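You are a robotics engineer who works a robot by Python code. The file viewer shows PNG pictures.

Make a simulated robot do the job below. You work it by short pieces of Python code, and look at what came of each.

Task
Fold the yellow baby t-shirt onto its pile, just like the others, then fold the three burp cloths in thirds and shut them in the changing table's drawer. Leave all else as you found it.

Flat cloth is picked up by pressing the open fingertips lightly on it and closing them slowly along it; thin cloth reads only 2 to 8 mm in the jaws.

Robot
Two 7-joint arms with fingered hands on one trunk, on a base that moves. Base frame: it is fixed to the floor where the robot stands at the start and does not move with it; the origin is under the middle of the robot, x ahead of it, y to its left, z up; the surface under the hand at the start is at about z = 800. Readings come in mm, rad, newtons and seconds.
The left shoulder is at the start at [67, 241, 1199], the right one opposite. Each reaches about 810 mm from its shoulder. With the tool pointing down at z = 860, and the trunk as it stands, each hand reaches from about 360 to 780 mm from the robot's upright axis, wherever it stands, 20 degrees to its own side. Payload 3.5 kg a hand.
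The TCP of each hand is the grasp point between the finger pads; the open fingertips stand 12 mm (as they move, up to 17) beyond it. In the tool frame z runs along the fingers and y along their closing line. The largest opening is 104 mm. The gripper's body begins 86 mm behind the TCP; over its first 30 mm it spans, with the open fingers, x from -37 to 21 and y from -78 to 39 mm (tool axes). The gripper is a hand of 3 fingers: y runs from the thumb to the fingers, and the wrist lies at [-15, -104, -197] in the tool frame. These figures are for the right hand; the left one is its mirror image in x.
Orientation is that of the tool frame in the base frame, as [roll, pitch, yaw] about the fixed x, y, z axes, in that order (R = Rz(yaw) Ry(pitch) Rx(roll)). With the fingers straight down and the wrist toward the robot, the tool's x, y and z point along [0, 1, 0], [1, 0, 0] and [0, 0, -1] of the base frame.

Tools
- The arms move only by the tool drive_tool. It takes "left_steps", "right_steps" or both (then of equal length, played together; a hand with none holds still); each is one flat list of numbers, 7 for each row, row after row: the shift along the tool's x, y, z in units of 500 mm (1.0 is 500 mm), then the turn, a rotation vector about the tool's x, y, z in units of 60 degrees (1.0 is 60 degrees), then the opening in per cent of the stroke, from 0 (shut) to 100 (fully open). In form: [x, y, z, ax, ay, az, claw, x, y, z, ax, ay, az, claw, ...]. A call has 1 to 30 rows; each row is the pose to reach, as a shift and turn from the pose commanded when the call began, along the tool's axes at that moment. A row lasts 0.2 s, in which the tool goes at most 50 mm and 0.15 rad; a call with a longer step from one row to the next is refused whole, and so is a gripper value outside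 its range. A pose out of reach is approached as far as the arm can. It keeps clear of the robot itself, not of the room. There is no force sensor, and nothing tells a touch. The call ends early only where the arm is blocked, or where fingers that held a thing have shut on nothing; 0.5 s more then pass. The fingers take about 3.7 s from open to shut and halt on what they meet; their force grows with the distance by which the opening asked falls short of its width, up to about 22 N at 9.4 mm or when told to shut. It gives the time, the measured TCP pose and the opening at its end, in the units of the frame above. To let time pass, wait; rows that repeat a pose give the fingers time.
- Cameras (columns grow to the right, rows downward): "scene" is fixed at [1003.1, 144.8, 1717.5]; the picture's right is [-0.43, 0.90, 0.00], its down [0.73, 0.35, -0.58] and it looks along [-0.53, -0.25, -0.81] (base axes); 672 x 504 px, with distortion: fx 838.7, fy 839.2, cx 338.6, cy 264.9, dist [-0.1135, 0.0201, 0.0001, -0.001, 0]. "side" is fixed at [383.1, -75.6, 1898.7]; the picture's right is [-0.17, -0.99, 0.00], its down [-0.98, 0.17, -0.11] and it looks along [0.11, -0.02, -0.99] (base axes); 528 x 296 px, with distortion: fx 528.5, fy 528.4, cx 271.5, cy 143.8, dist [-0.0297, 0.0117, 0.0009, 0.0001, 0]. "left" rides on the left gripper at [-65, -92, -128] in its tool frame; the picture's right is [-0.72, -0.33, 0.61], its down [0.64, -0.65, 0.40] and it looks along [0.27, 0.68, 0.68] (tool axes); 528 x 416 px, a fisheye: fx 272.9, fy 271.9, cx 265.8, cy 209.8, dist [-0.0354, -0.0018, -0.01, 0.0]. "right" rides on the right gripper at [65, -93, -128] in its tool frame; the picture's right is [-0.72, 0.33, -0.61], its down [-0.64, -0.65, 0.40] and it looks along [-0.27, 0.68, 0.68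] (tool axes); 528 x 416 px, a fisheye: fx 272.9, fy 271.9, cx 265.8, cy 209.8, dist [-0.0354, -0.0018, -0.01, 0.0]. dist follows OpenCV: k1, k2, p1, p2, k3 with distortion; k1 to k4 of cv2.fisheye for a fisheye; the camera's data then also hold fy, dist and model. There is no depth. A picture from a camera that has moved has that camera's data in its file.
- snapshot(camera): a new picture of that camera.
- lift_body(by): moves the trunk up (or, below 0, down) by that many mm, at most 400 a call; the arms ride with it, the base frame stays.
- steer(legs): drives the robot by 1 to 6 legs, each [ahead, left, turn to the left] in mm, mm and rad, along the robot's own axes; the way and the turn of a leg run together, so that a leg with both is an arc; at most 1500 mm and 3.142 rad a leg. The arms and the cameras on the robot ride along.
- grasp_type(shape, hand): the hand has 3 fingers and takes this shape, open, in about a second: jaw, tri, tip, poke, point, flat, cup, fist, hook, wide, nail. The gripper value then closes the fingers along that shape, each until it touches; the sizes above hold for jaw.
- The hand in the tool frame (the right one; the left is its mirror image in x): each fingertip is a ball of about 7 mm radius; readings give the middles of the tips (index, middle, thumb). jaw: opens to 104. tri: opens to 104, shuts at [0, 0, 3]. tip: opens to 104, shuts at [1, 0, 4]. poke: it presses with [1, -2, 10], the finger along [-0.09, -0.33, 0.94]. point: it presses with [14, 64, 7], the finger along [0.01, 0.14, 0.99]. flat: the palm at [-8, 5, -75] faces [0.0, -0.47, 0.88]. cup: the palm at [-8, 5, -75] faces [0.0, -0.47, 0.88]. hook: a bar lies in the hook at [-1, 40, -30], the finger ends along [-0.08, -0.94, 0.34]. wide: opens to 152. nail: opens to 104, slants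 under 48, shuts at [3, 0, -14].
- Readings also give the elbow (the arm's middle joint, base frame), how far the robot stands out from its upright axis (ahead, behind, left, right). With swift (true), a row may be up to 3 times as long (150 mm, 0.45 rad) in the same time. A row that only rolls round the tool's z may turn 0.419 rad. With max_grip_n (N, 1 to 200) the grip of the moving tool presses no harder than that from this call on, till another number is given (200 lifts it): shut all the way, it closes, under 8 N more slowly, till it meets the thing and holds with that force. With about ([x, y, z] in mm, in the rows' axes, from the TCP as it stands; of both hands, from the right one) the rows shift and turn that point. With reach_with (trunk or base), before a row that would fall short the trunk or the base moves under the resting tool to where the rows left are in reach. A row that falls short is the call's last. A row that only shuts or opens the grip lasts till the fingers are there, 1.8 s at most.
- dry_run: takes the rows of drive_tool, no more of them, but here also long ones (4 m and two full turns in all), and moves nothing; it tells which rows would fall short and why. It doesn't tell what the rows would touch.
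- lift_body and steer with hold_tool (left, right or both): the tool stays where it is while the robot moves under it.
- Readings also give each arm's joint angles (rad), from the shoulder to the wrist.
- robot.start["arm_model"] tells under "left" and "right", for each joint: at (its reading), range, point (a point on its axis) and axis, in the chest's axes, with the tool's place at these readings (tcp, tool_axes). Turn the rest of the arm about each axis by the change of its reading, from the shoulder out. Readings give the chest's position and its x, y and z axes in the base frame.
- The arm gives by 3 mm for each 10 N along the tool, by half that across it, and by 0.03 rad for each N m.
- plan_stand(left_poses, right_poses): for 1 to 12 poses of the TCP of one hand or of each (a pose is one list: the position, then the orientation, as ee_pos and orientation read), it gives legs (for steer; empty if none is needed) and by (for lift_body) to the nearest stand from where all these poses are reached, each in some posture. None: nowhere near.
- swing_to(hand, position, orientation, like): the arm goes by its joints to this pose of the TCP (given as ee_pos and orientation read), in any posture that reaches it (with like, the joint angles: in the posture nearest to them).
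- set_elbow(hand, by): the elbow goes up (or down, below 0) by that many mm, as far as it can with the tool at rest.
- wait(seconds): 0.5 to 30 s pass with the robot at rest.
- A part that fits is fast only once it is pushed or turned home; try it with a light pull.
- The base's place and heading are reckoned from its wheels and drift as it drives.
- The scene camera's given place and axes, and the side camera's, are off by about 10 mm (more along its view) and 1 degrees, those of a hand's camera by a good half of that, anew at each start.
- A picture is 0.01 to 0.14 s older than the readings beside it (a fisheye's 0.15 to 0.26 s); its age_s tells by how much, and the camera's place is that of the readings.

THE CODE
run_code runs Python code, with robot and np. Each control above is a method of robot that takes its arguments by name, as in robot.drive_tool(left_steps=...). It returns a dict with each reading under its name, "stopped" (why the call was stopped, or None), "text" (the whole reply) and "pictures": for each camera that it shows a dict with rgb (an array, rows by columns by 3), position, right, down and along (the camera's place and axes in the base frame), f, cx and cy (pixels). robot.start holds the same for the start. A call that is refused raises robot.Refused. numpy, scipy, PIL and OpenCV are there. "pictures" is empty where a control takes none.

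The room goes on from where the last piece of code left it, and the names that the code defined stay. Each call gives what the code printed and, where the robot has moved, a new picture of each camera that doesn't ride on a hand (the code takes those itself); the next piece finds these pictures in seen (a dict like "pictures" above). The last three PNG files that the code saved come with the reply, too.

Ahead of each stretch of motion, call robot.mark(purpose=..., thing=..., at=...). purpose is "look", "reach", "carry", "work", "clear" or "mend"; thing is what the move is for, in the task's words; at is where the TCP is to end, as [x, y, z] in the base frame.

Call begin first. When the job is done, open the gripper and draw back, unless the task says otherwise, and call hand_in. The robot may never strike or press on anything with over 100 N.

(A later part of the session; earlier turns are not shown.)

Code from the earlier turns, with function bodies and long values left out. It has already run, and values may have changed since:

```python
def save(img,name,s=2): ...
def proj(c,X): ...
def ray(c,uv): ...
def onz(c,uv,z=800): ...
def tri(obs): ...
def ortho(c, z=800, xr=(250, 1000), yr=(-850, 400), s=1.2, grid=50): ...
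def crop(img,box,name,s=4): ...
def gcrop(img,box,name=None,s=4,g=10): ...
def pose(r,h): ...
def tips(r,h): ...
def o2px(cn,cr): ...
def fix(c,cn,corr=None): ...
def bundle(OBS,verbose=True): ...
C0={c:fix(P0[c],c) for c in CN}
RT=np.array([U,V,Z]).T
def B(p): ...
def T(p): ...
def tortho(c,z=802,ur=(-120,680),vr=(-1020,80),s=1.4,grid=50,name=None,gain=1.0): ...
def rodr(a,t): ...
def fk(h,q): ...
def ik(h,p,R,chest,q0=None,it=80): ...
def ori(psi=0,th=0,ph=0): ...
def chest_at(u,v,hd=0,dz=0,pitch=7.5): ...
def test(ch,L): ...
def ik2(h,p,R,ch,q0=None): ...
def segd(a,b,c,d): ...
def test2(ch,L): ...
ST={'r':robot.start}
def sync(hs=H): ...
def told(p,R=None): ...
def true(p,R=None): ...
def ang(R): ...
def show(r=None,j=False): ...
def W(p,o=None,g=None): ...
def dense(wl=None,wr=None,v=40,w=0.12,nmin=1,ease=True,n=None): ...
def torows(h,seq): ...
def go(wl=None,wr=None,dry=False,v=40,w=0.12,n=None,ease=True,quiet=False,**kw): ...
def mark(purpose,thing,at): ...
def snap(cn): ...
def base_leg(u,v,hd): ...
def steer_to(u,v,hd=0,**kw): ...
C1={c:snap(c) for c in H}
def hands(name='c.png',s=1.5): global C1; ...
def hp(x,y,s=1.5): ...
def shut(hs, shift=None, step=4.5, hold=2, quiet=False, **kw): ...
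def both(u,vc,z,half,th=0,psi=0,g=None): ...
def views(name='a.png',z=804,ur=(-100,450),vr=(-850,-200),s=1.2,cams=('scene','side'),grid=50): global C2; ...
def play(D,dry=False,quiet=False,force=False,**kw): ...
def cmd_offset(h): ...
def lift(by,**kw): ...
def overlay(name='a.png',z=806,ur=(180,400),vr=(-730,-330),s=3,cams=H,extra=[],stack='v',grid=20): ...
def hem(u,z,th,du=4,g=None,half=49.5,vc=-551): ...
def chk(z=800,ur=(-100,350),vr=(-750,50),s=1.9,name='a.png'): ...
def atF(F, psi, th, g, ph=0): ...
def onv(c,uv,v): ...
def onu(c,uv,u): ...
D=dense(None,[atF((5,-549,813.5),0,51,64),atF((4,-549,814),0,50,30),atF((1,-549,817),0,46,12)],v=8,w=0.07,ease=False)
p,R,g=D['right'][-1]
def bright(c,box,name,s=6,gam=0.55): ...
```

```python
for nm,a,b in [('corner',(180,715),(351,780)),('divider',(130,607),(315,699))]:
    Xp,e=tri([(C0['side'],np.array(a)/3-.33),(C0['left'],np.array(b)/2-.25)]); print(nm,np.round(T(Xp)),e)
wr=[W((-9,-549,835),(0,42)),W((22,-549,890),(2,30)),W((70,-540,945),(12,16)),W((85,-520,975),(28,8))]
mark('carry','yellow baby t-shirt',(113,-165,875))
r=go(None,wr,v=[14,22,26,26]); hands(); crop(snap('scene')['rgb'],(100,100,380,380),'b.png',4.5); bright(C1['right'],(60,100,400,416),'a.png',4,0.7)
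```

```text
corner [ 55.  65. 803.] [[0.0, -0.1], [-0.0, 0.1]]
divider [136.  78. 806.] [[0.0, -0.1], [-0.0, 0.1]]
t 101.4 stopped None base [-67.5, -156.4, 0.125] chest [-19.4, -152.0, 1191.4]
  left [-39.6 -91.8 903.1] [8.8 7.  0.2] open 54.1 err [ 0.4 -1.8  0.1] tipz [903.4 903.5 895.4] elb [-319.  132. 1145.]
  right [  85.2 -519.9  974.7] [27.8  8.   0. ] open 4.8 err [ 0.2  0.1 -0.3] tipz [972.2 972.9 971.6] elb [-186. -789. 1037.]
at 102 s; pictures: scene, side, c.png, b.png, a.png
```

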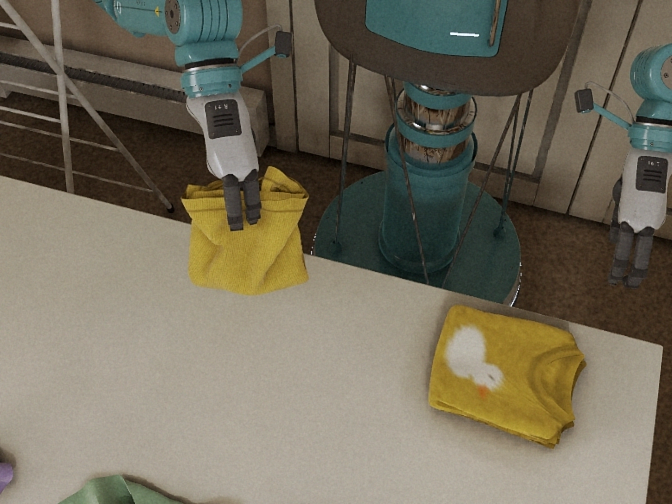

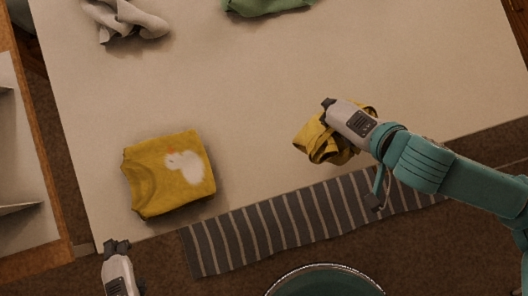

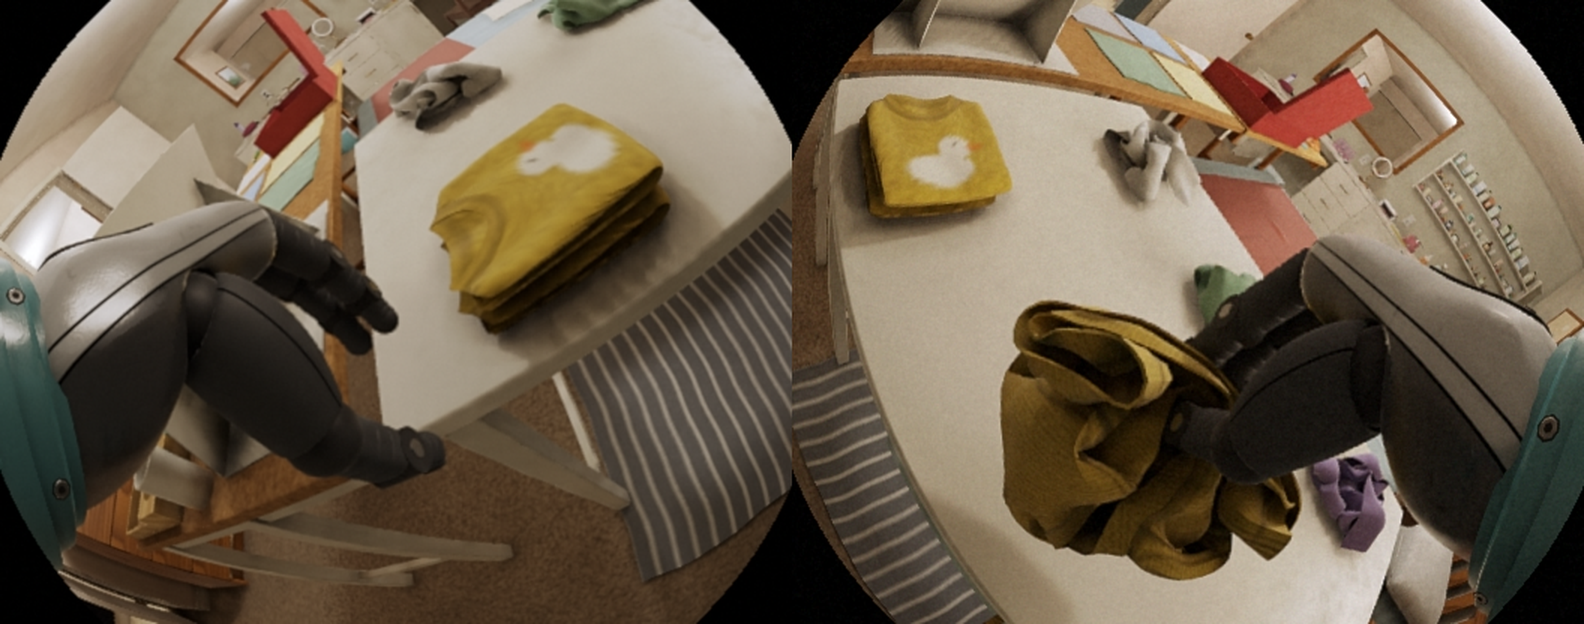

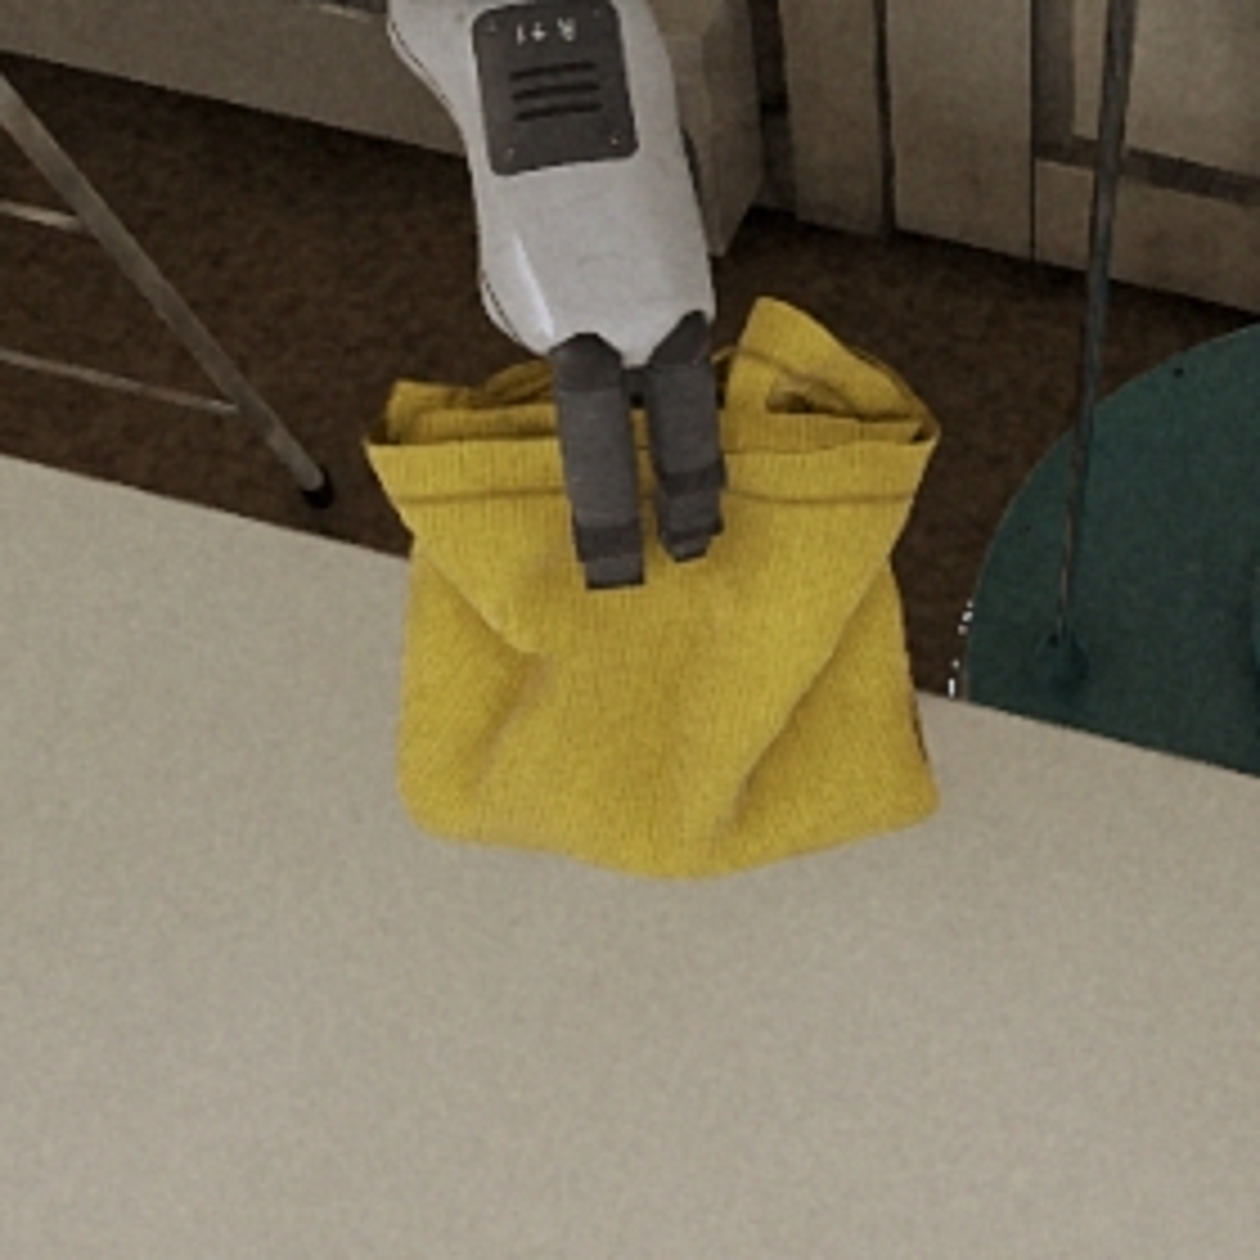

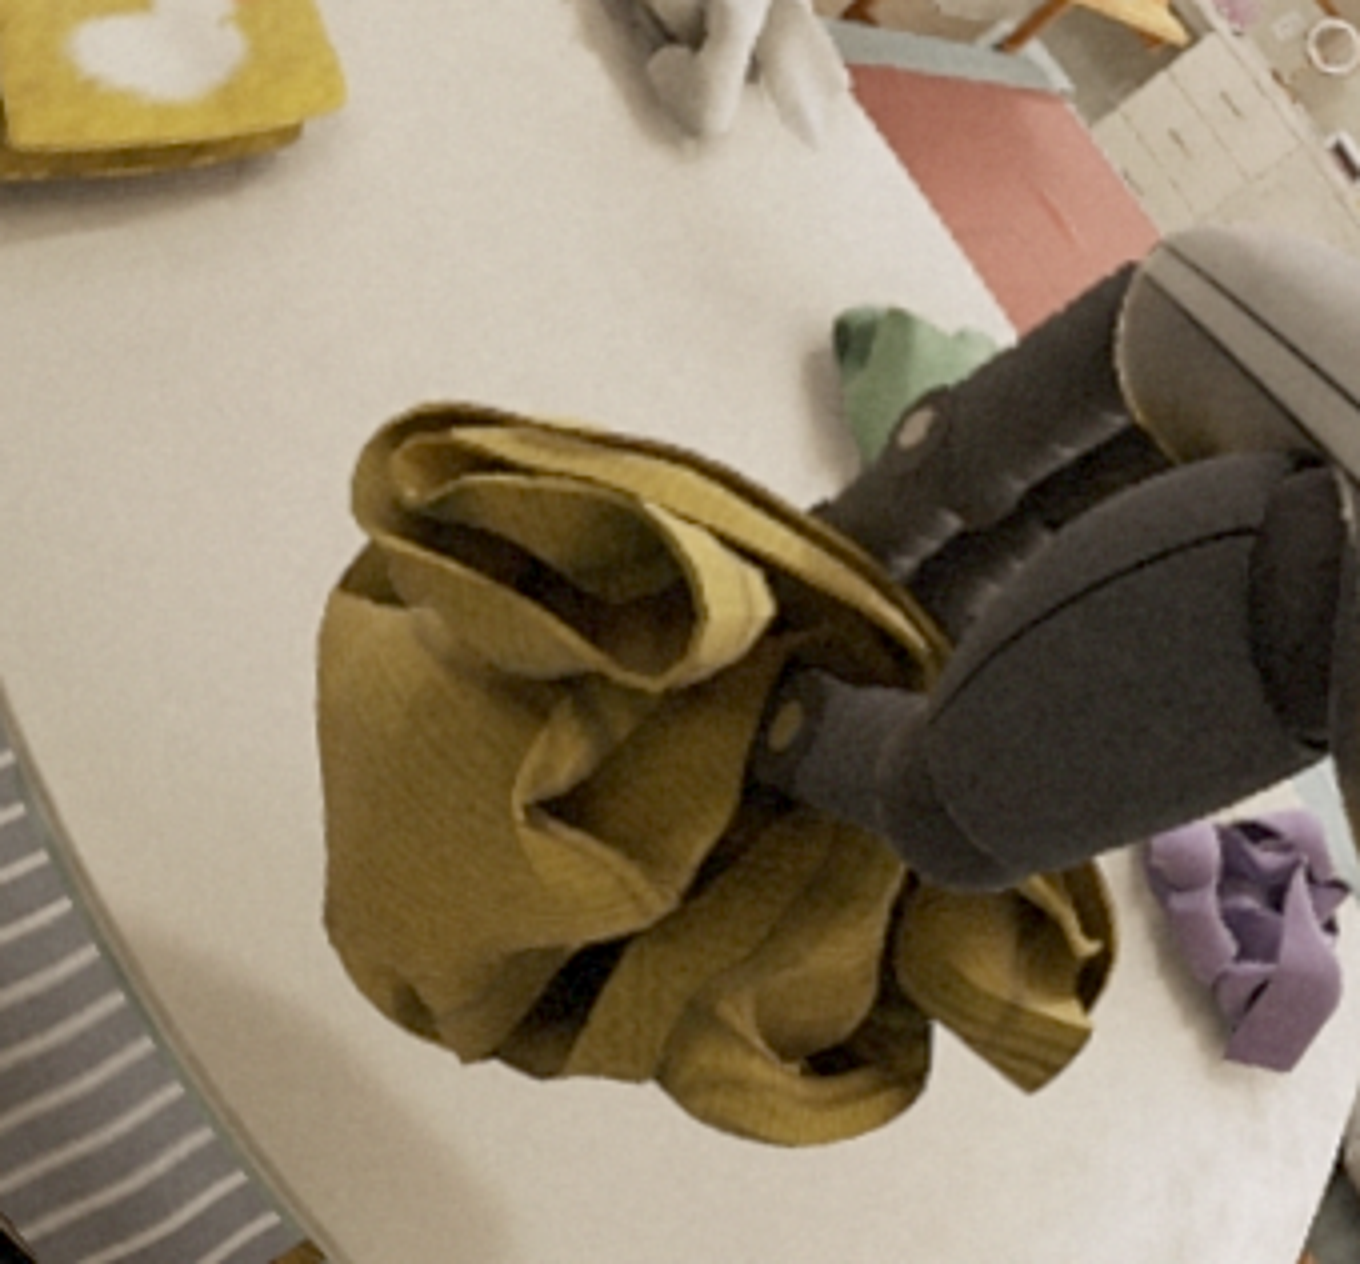

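```python
wl=[W((-85,-110,885),(4,26)),W((-135,-135,880),(0,45))]
go(wl,None,dry=True)
mark('carry','yellow baby t-shirt',(113,-165,875))
r=go(wl,[W((80,-520,975),(38,4)),W((70,-525,975),(50,0))])
```

```text
7 rows: left hand would fall short: row 2, 3, 4, 5, 6, 7 (row 2: joint 4 at its end (1 is at the shoulder); short by 5.0 mm and 0.035 rad; another posture of the arm reaches the last pose; with reach_with the robot looks for a place from which the rows are in reach)
Traceback (most recent call last):
  File "code55", line 5, in <module>
    r=go(wl,[W((80,-520,975),(38,4)),W((70,-525,975),(50,0))])
  File "code10", line 75, in go
    return play(dense(wl,wr,v=v,w=w,n=n,ease=ease),dry=dry,quiet=quiet,**kw)
  File "code20", line 12, in play
    if not ok: raise RuntimeError('not in reach: '+txt)
               ^^^^^^^^^^^^^^^^^^^^^^^^^^^^^^^^^^^^^^^^
RuntimeError: not in reach: left hand would fall short: row 2, 3, 4, 5, 6, 7 (row 2: joint 4 at its end (1 is at the shoulder); short by 5.0 mm and 0.035 rad; another posture of the arm reaches the last pose; with reach_with the robot looks for a place from which the rows are in reach)
at 104 s; pictures: scene, side
```

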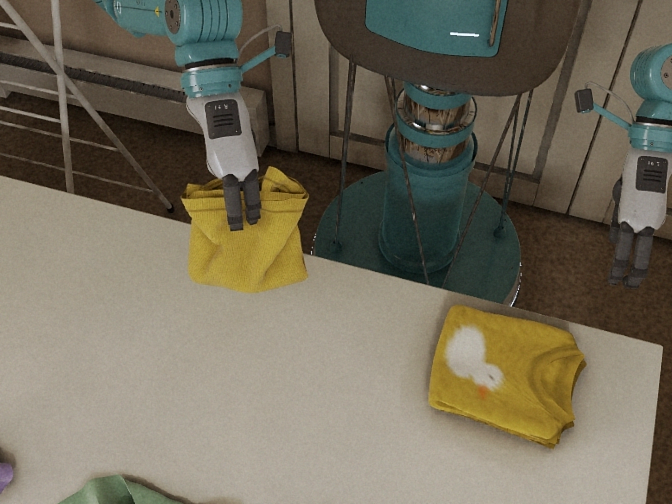

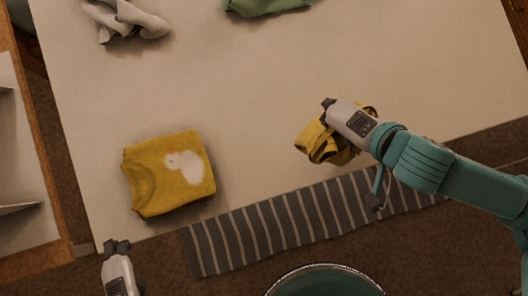

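```python
for wl in ([W((-45,-115,878),(4,26)),W((-120,-135,865),(0,45))],[W((-50,-120,865),(4,24)),W((-125,-140,850),(0,42))],[W((-40,-120,885),(4,30)),W((-110,-140,875),(0,52))]):
    go(wl,[W((80,-520,975),(38,4)),W((70,-525,975),(50,0))],dry=True)
```

```text
7 rows: every row is in reach
7 rows: every row is in reach
8 rows: every row is in reach
at 104 s; pictures: scene, side
```

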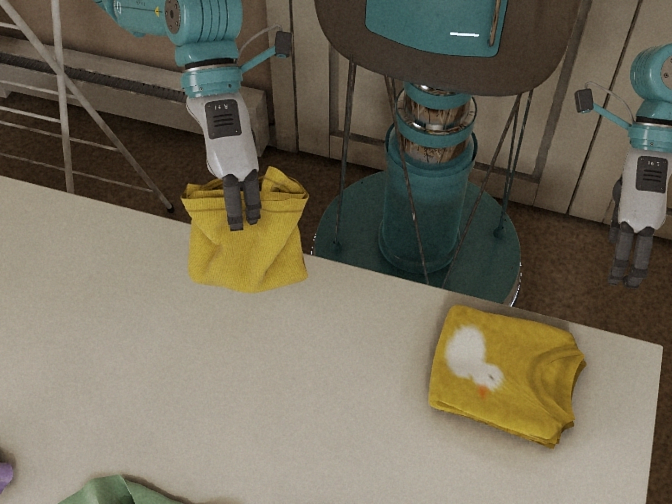

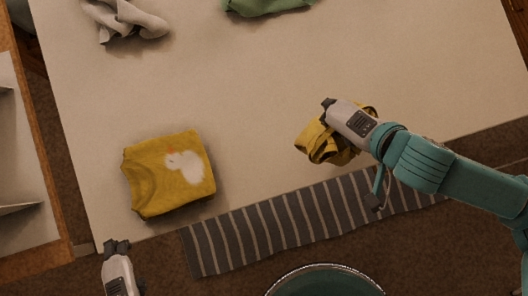

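```python
r=go([W((-45,-115,878),(4,26)),W((-120,-135,868),(0,45))],[W((80,-520,975),(38,4)),W((70,-525,975),(50,0))],w=0.1,quiet=True)
r=steer_to(-345,-235,10)
hands(); chk(z=836,ur=(-50,330),vr=(-500,50),s=2)
```

```text
[134.98  151.074   0.185]
t 107.6 stopped None base [34.2, 19.6, 0.297] chest [80.6, 32.9, 1190.8]
  left [-45.8  81.2 868.2] [ 9.8 45.1  0.1] open 54.3 err [0. 0. 0.] tipz [889.7 890.2 841. ] elb [-316.  293. 1076.]
  right [ 208.5 -267.8  975. ] [60.3  0.1  0.1] open 3.9 err [0. 0. 0.] tipz [971.2 970.9 972.8] elb [  15. -572. 1059.]
stand [-342.5 -235.7    0. ] 9.252886848329773
at 108 s; pictures: scene, side, c.png, a.png
```

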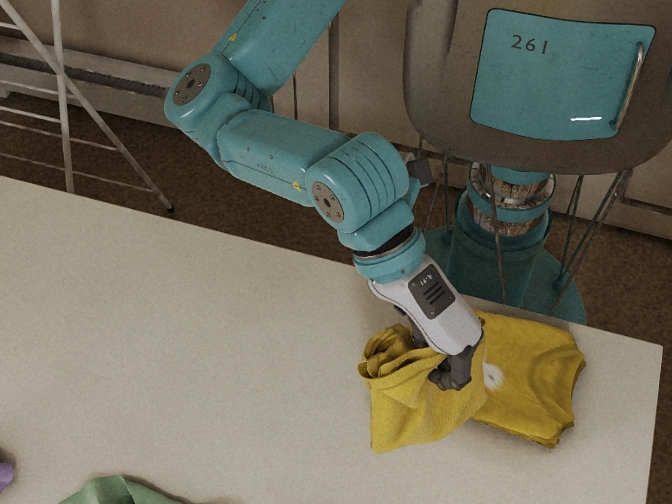

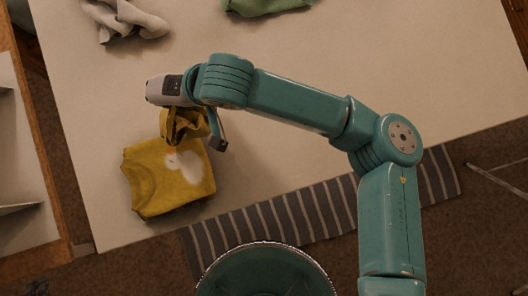

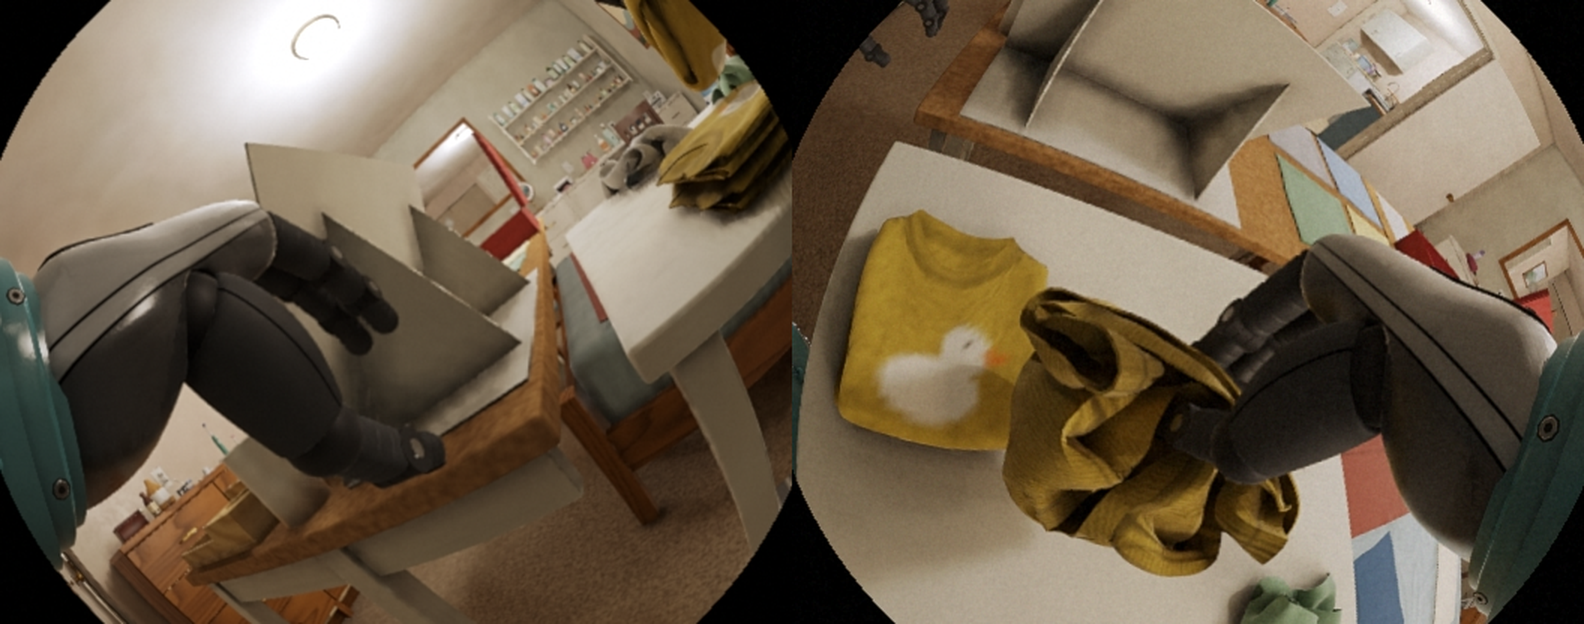

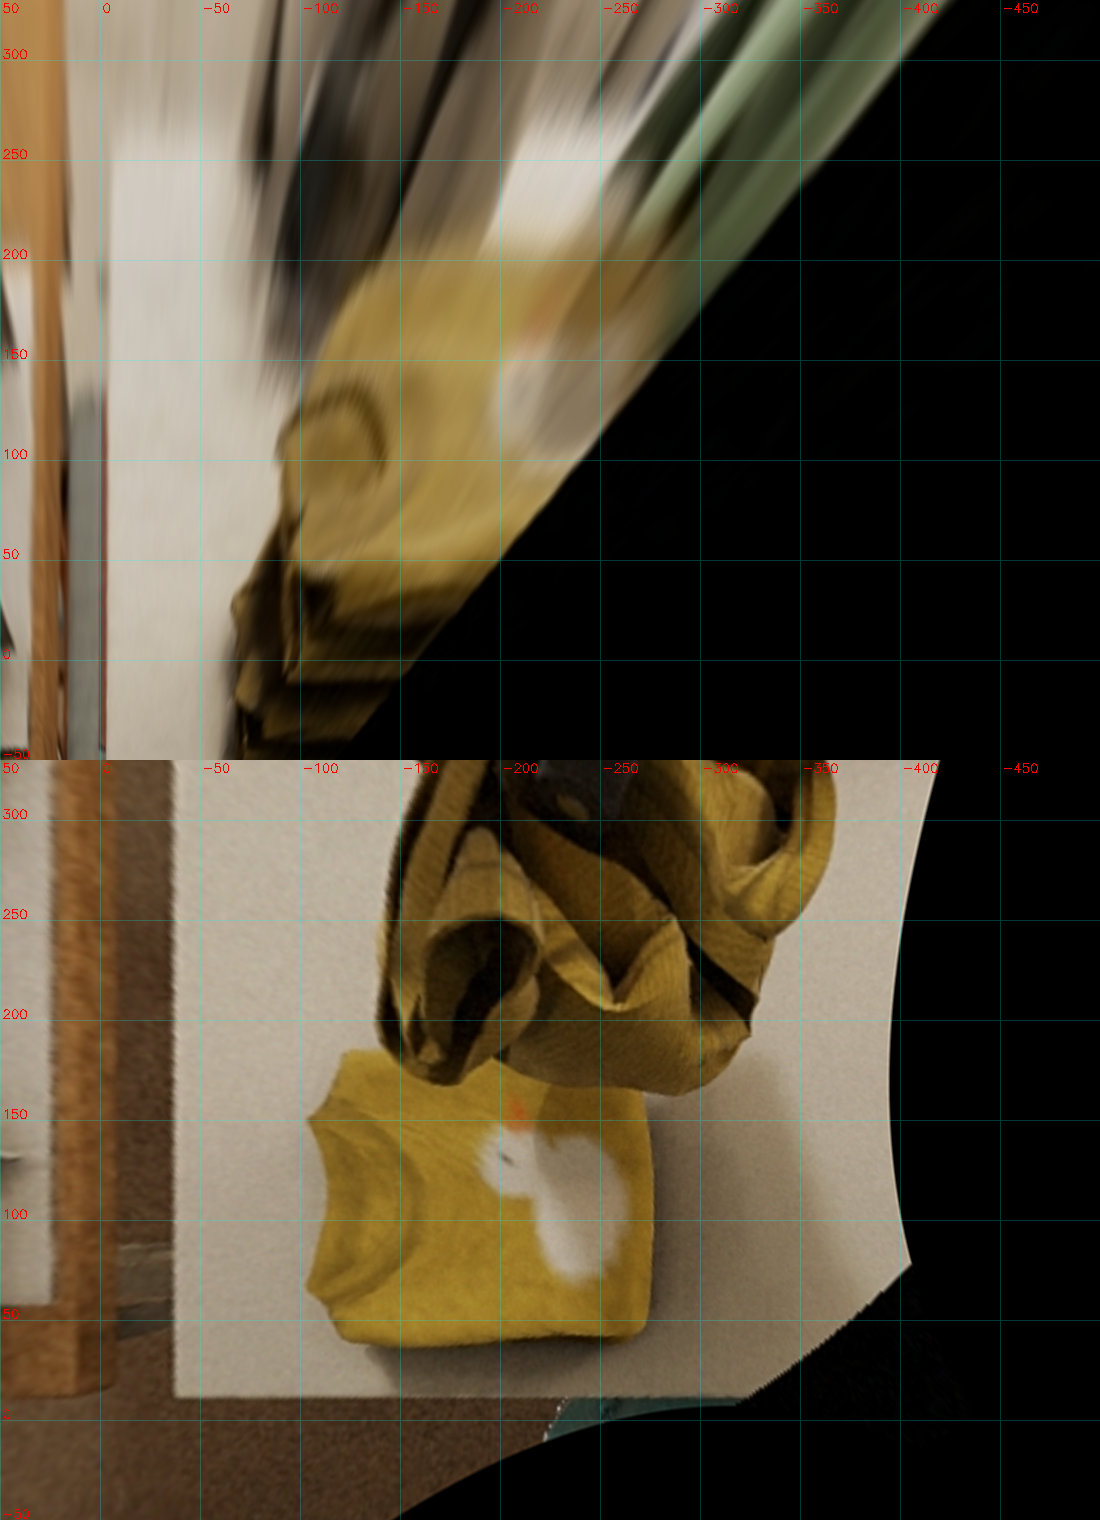

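```python
wr=[W((160,-268,974),(76,0)),W((113,-266,968),(90,-3))]
lay=[W((113,-240,958),(90,-12)),W((113,-198,932),(90,-24)),W((113,-170,895),(90,-34)),W((113,-163,868),(90,-40))]
go(None,wr+lay+[W((113,-120,885),(90,-36),30),W((113,-90,930),(85,-25),30)],dry=True)
r=go(None,wr,v=22,w=0.1); hands(); crop(snap('scene')['rgb'],(360,200,640,480),'b.png',4.5); crop(C1['left']['rgb'],(380,0,528,160),'a.png',6)
```

```text
18 rows: every row is in reach
t 111.2 stopped None base [34.5, 20.0, 0.297] chest [80.7, 33.1, 1190.8]
  left [-45.6  81.4 868.4] [ 9.8 45.1  0.1] open 54.3 err [0.2 0.2 0.2] tipz [889.9 890.4 841.2] elb [-316.  294. 1076.]
  right [ 112.6 -265.8  968.1] [89.9 -3.1 -0.3] open 3.7 err [-0.4  0.2  0.1] tipz [964.  963.6 966.3] elb [   7. -584. 1053.]
at 112 s; pictures: scene, side, c.png, b.png, a.png
```

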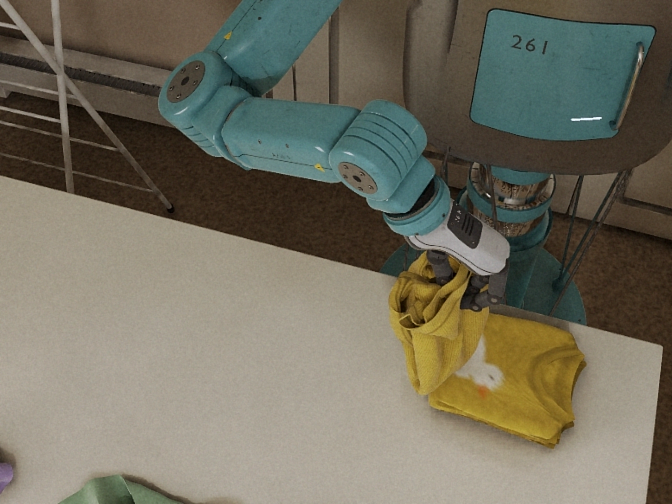

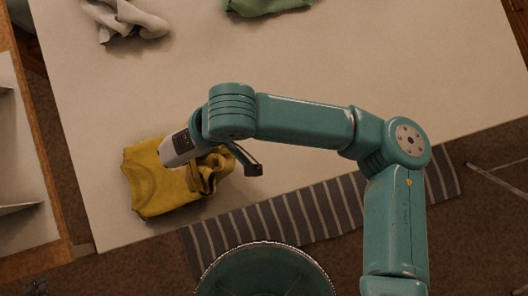

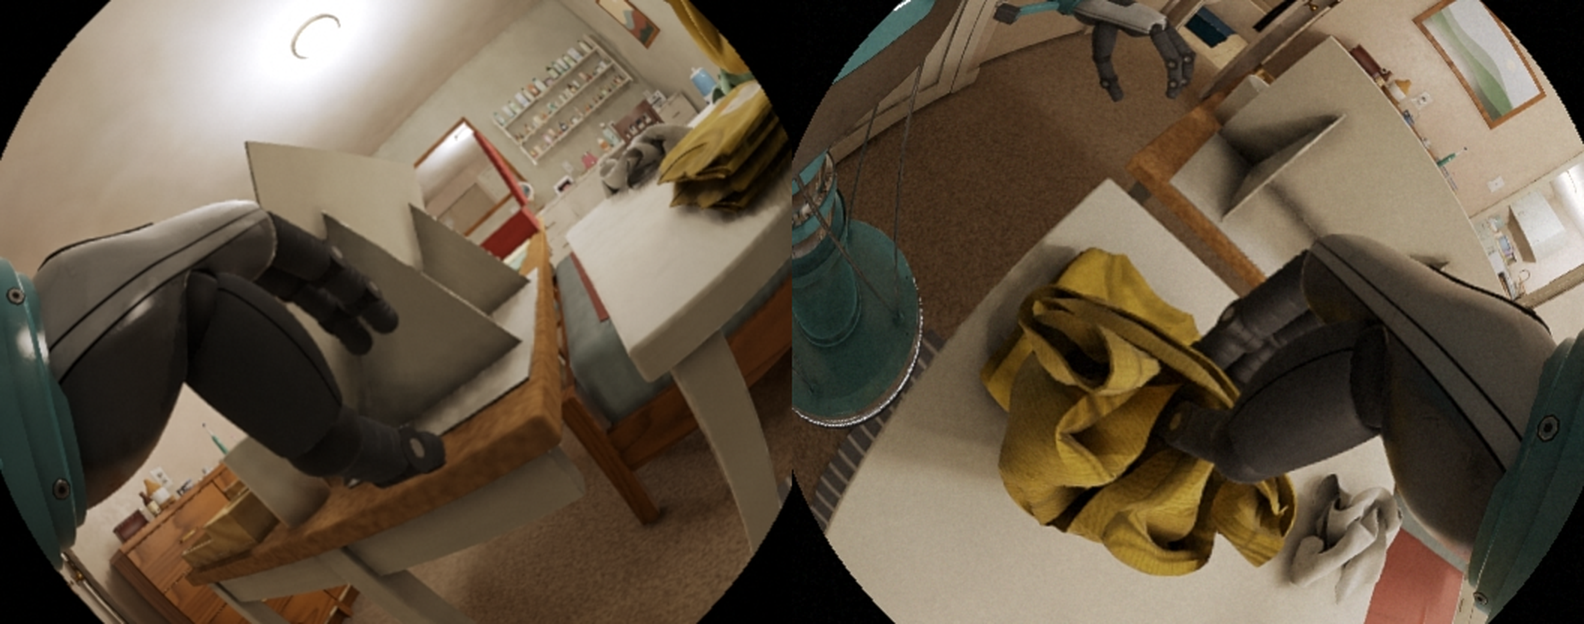

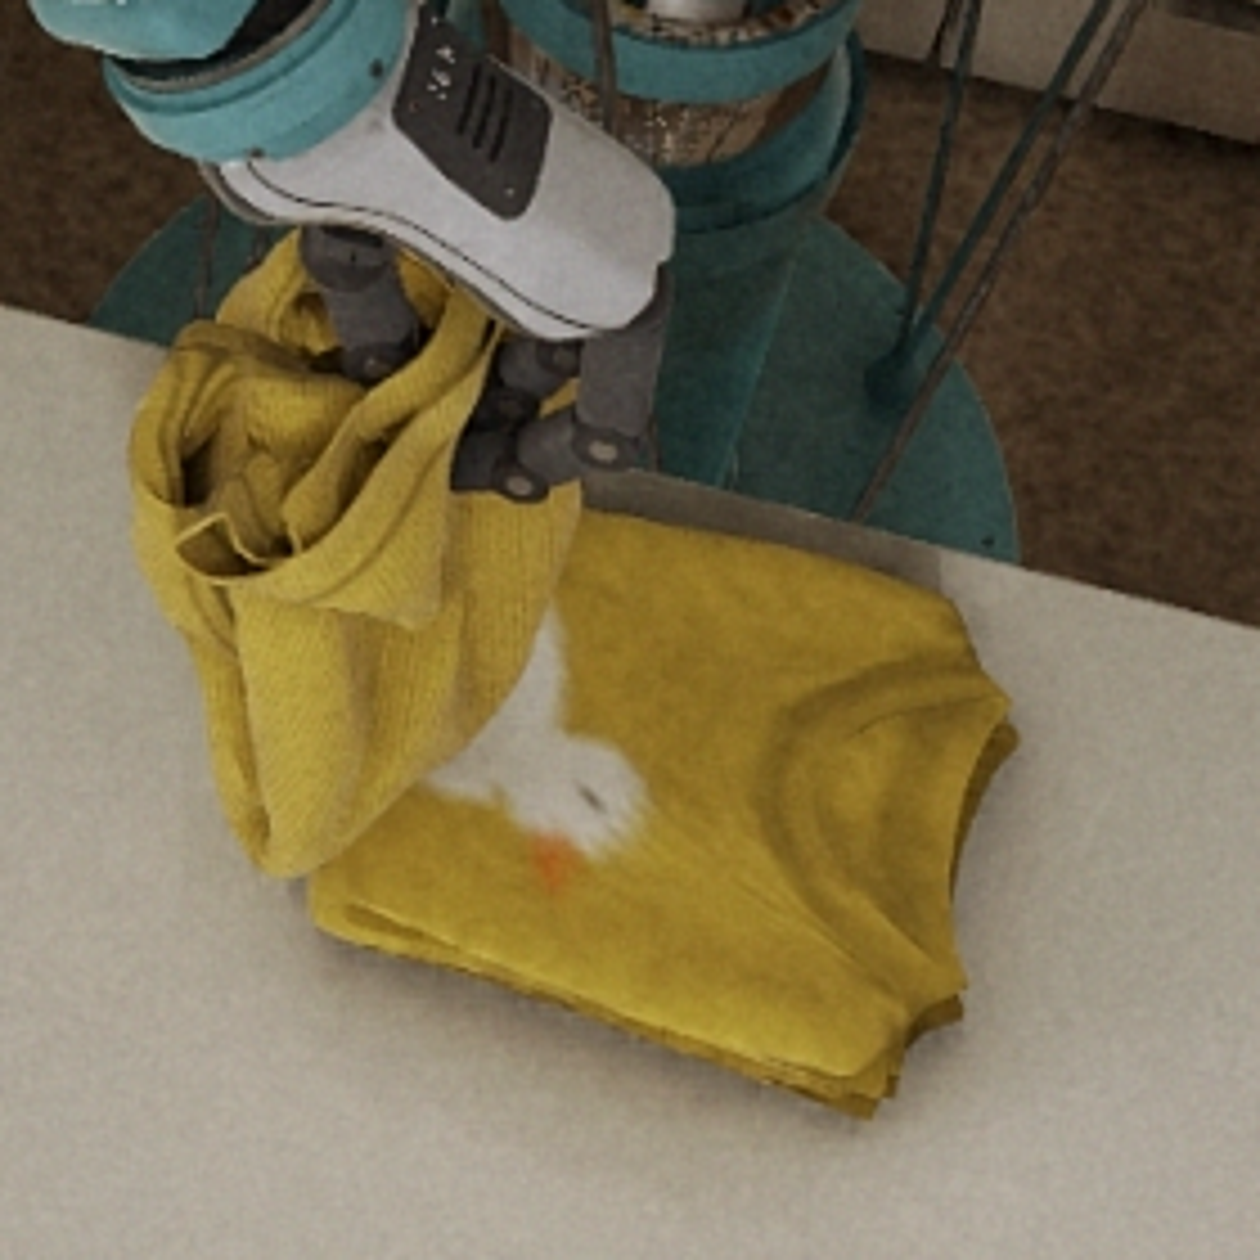

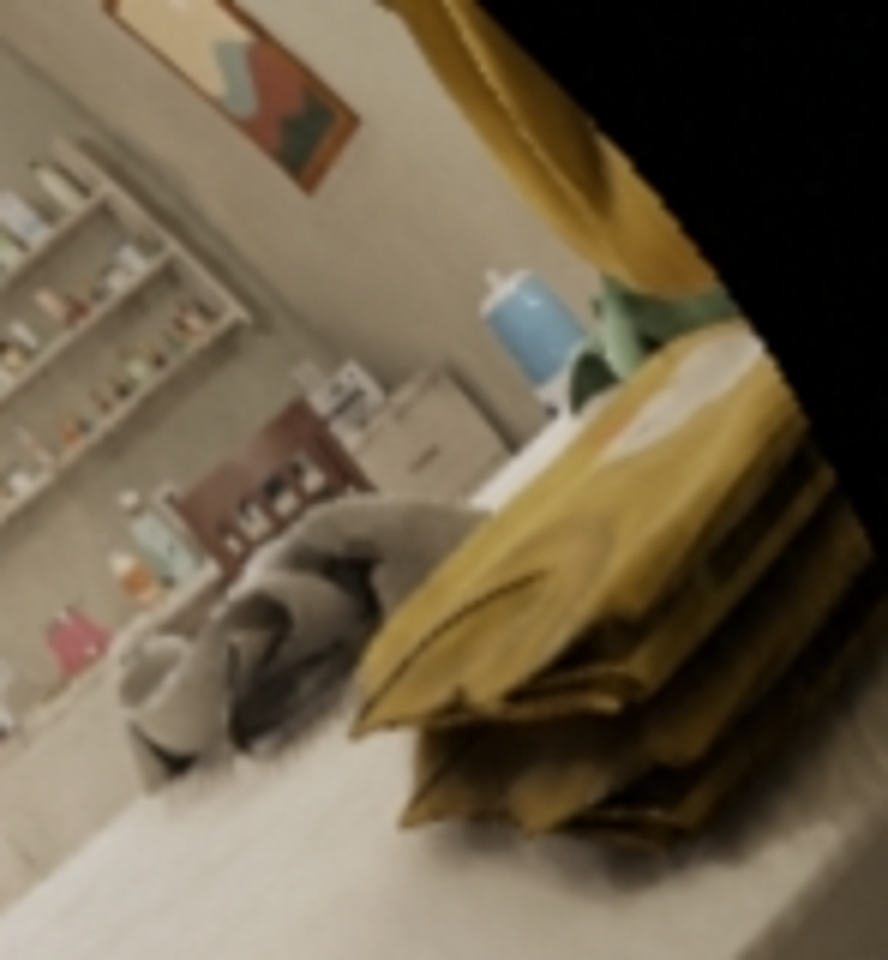

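```python
Cs=snap('scene')
for z in (855,865):
    print(z,[np.round(T(onz(Cs,np.array(p)/4.5+[360,200],z))[0]).tolist() for p in [(275,872),(420,775),(530,650),(578,500)]])
Xp,e=tri([(Cs,np.array((275,872))/4.5+[360,200]),(C1['left'],np.array((640,292))/6+[380,0])]); print(np.round(T(Xp)),e)
```

```text
855 [[186.0, -276.0, 855.0], [148.0, -248.0, 855.0], [103.0, -228.0, 855.0], [53.0, -226.0, 855.0]]
865 [[191.0, -276.0, 865.0], [153.0, -248.0, 865.0], [109.0, -229.0, 865.0], [60.0, -226.0, 865.0]]
[ 185. -276.  853.] [[0.5, 0.7], [0.2, -0.4]]
at 113 s; pictures: none, as the robot has not moved
```

```python
lay=[W((109,-266,959),(100,-6)),W((109,-236,951),(100,-15)),W((109,-198,931),(99,-26)),W((110,-171,897),(98,-35)),W((110,-163,869),(97,-40))]
r=go(None,lay,v=[10,16,18,18,12],w=0.07); hands(); views(z=860,ur=(-20,260),vr=(-360,-20),s=2.2,grid=20); crop(C2['scene']['rgb'],(390,220,670,480),'b.png',4.5)
```

```text
t 116.5 stopped None base [34.5, 20.0, 0.297] chest [80.8, 33.2, 1190.2]
  left [-45.6  81.5 868.4] [ 9.8 45.1  0.1] open 54.3 err [0.2 0.3 0.2] tipz [889.9 890.4 841.2] elb [-316.  294. 1076.]
  right [ 110.4 -162.3  868.9] [ 96.8 -39.9   0.1] open 3.2 err [ 0.4  0.7 -0.1] tipz [861.3 863.  872.5] elb [  37. -382. 1083.]
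at 117 s; pictures: scene, side, c.png, a.png, b.png
```

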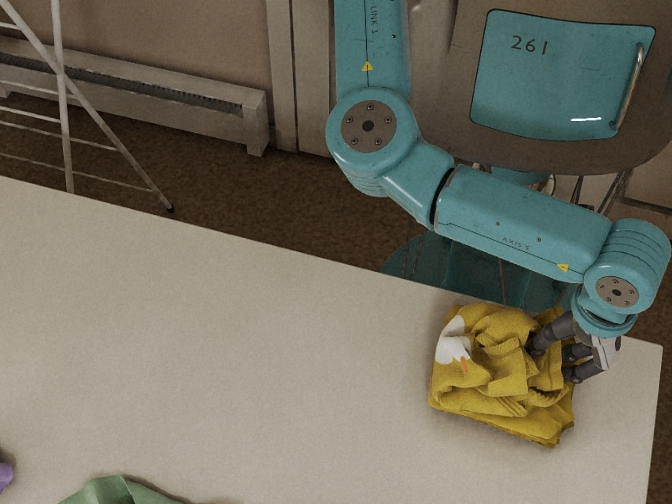

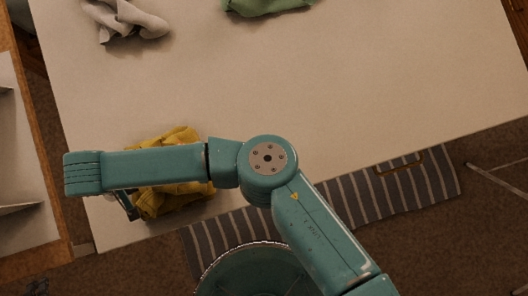

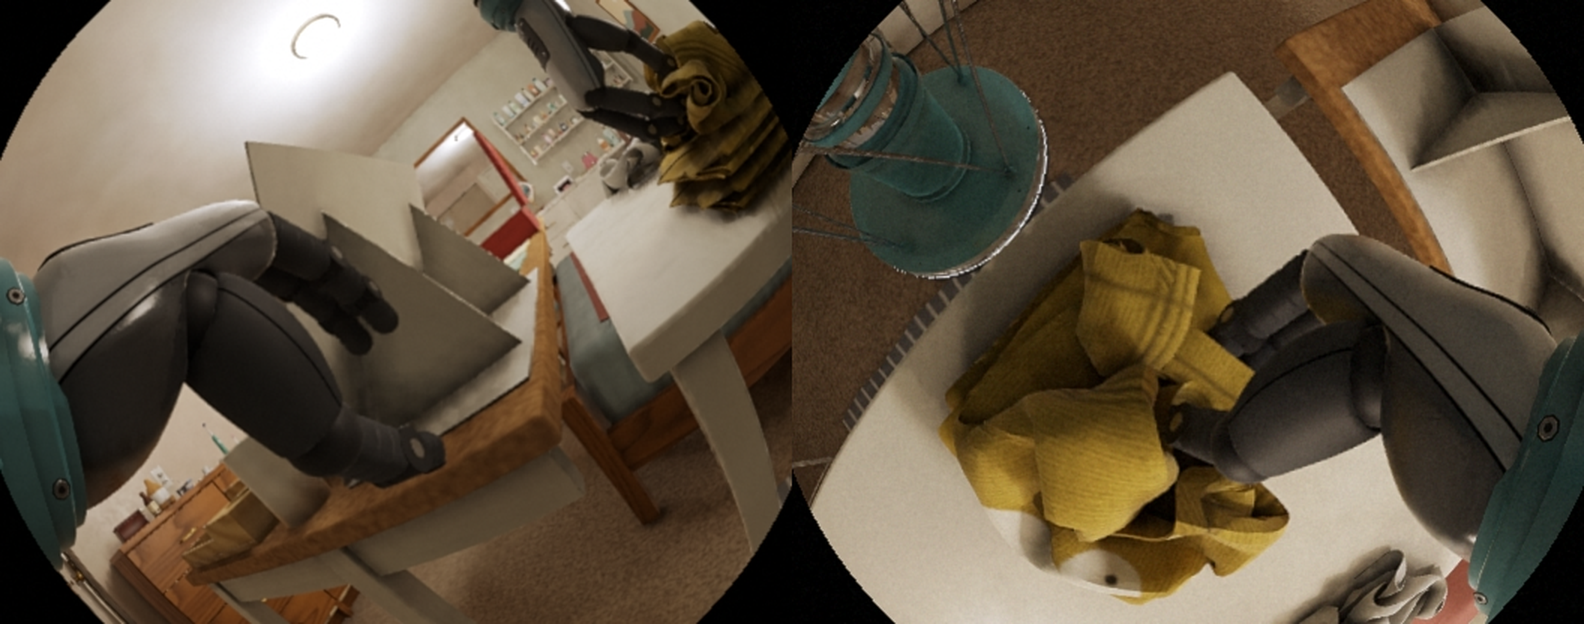

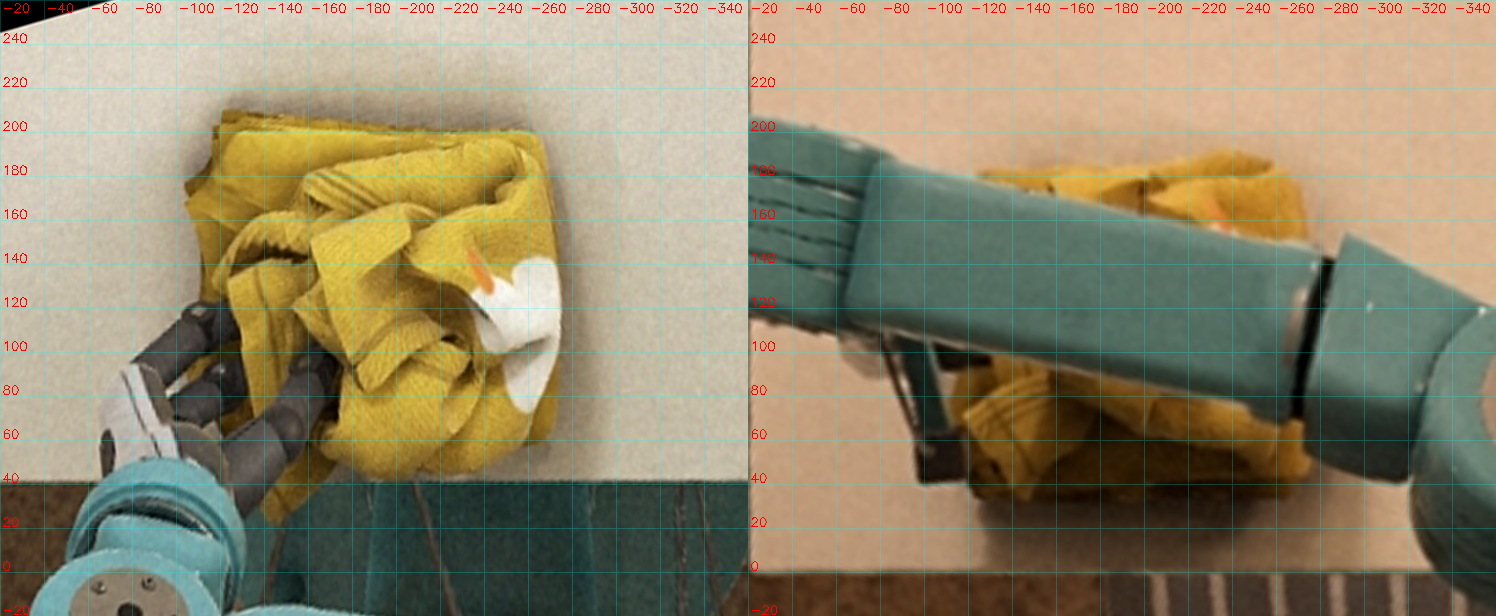

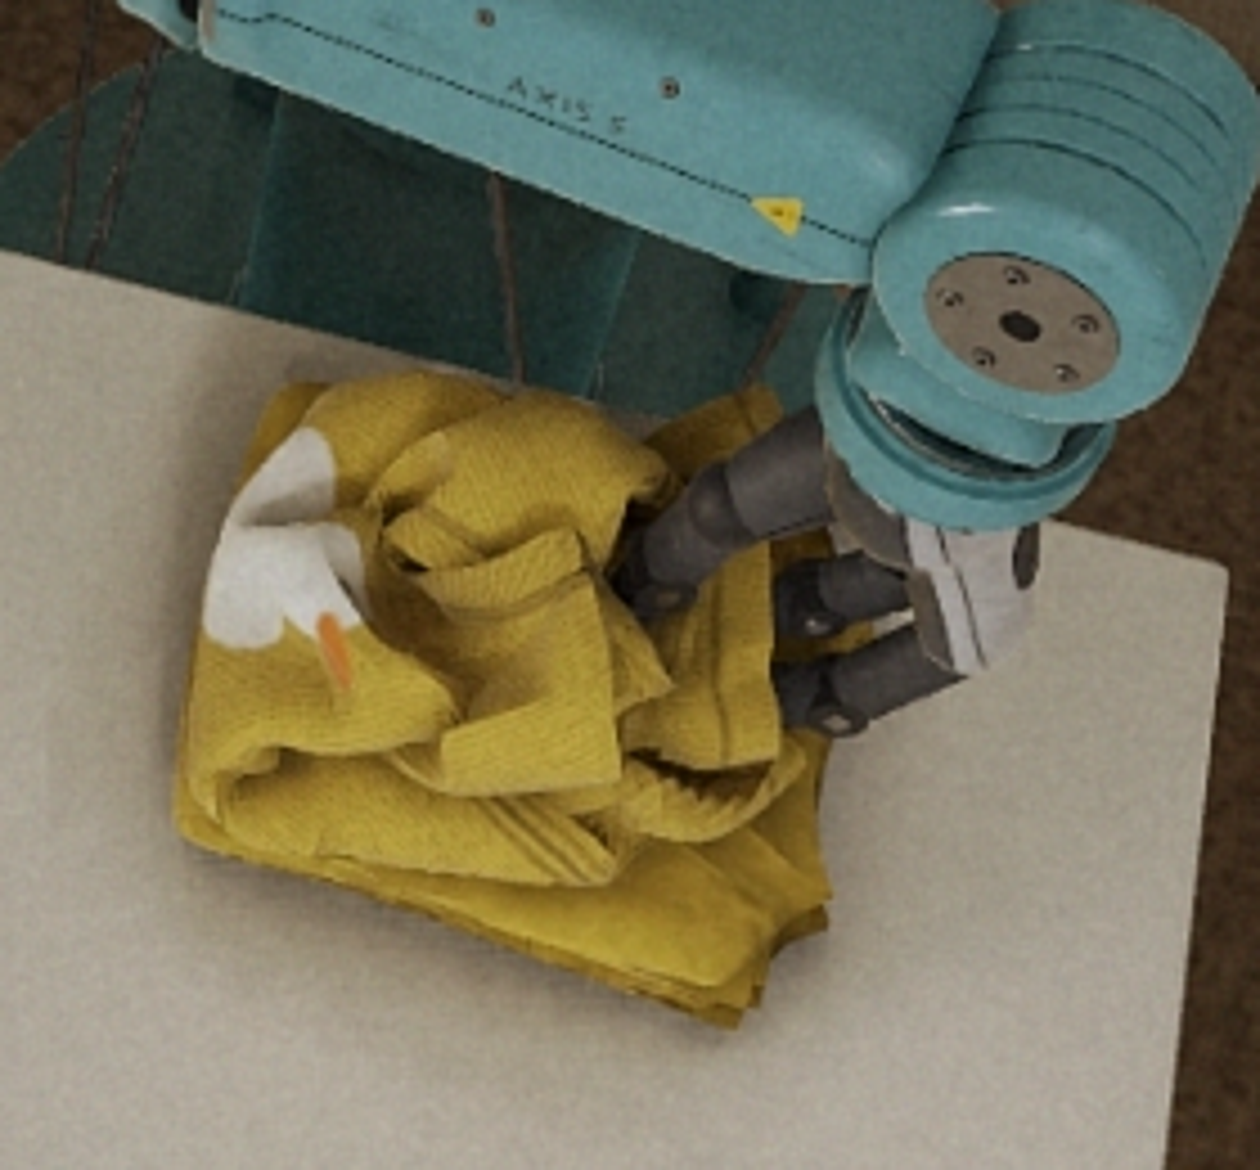

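```python
wr=[W((110,-160,870),(97,-40),22),W((108,-122,880),(95,-38),30),W((104,-92,905),(90,-30),32),W((60,-130,960),(70,-10),32)]
go(None,wr,dry=True,v=[8,14,18,28])
mark('clear','yellow baby t-shirt',(60,-130,960))
r=go(None,wr,v=[8,14,18,28]); hands(); views(z=865,ur=(-20,260),vr=(-360,-20),s=2.2,grid=20); crop(C2['scene']['rgb'],(390,220,670,480),'b.png',4.5)
```

```text
15 rows: every row is in reach
t 120.9 stopped None base [34.5, 20.0, 0.297] chest [80.7, 33.2, 1190.5]
  left [-45.6  81.6 868.4] [ 9.8 45.1  0.1] open 54.3 err [0.2 0.4 0.2] tipz [889.9 890.4 841.2] elb [-316.  294. 1076.]
  right [  59.9 -129.7  960.3] [69.9 -9.9 -0.2] open 31.5 err [-0.1  0.3  0.3] tipz [951.7 952.3 961.1] elb [  61. -475. 1125.]
at 121 s; pictures: scene, side, c.png, a.png, b.png
```

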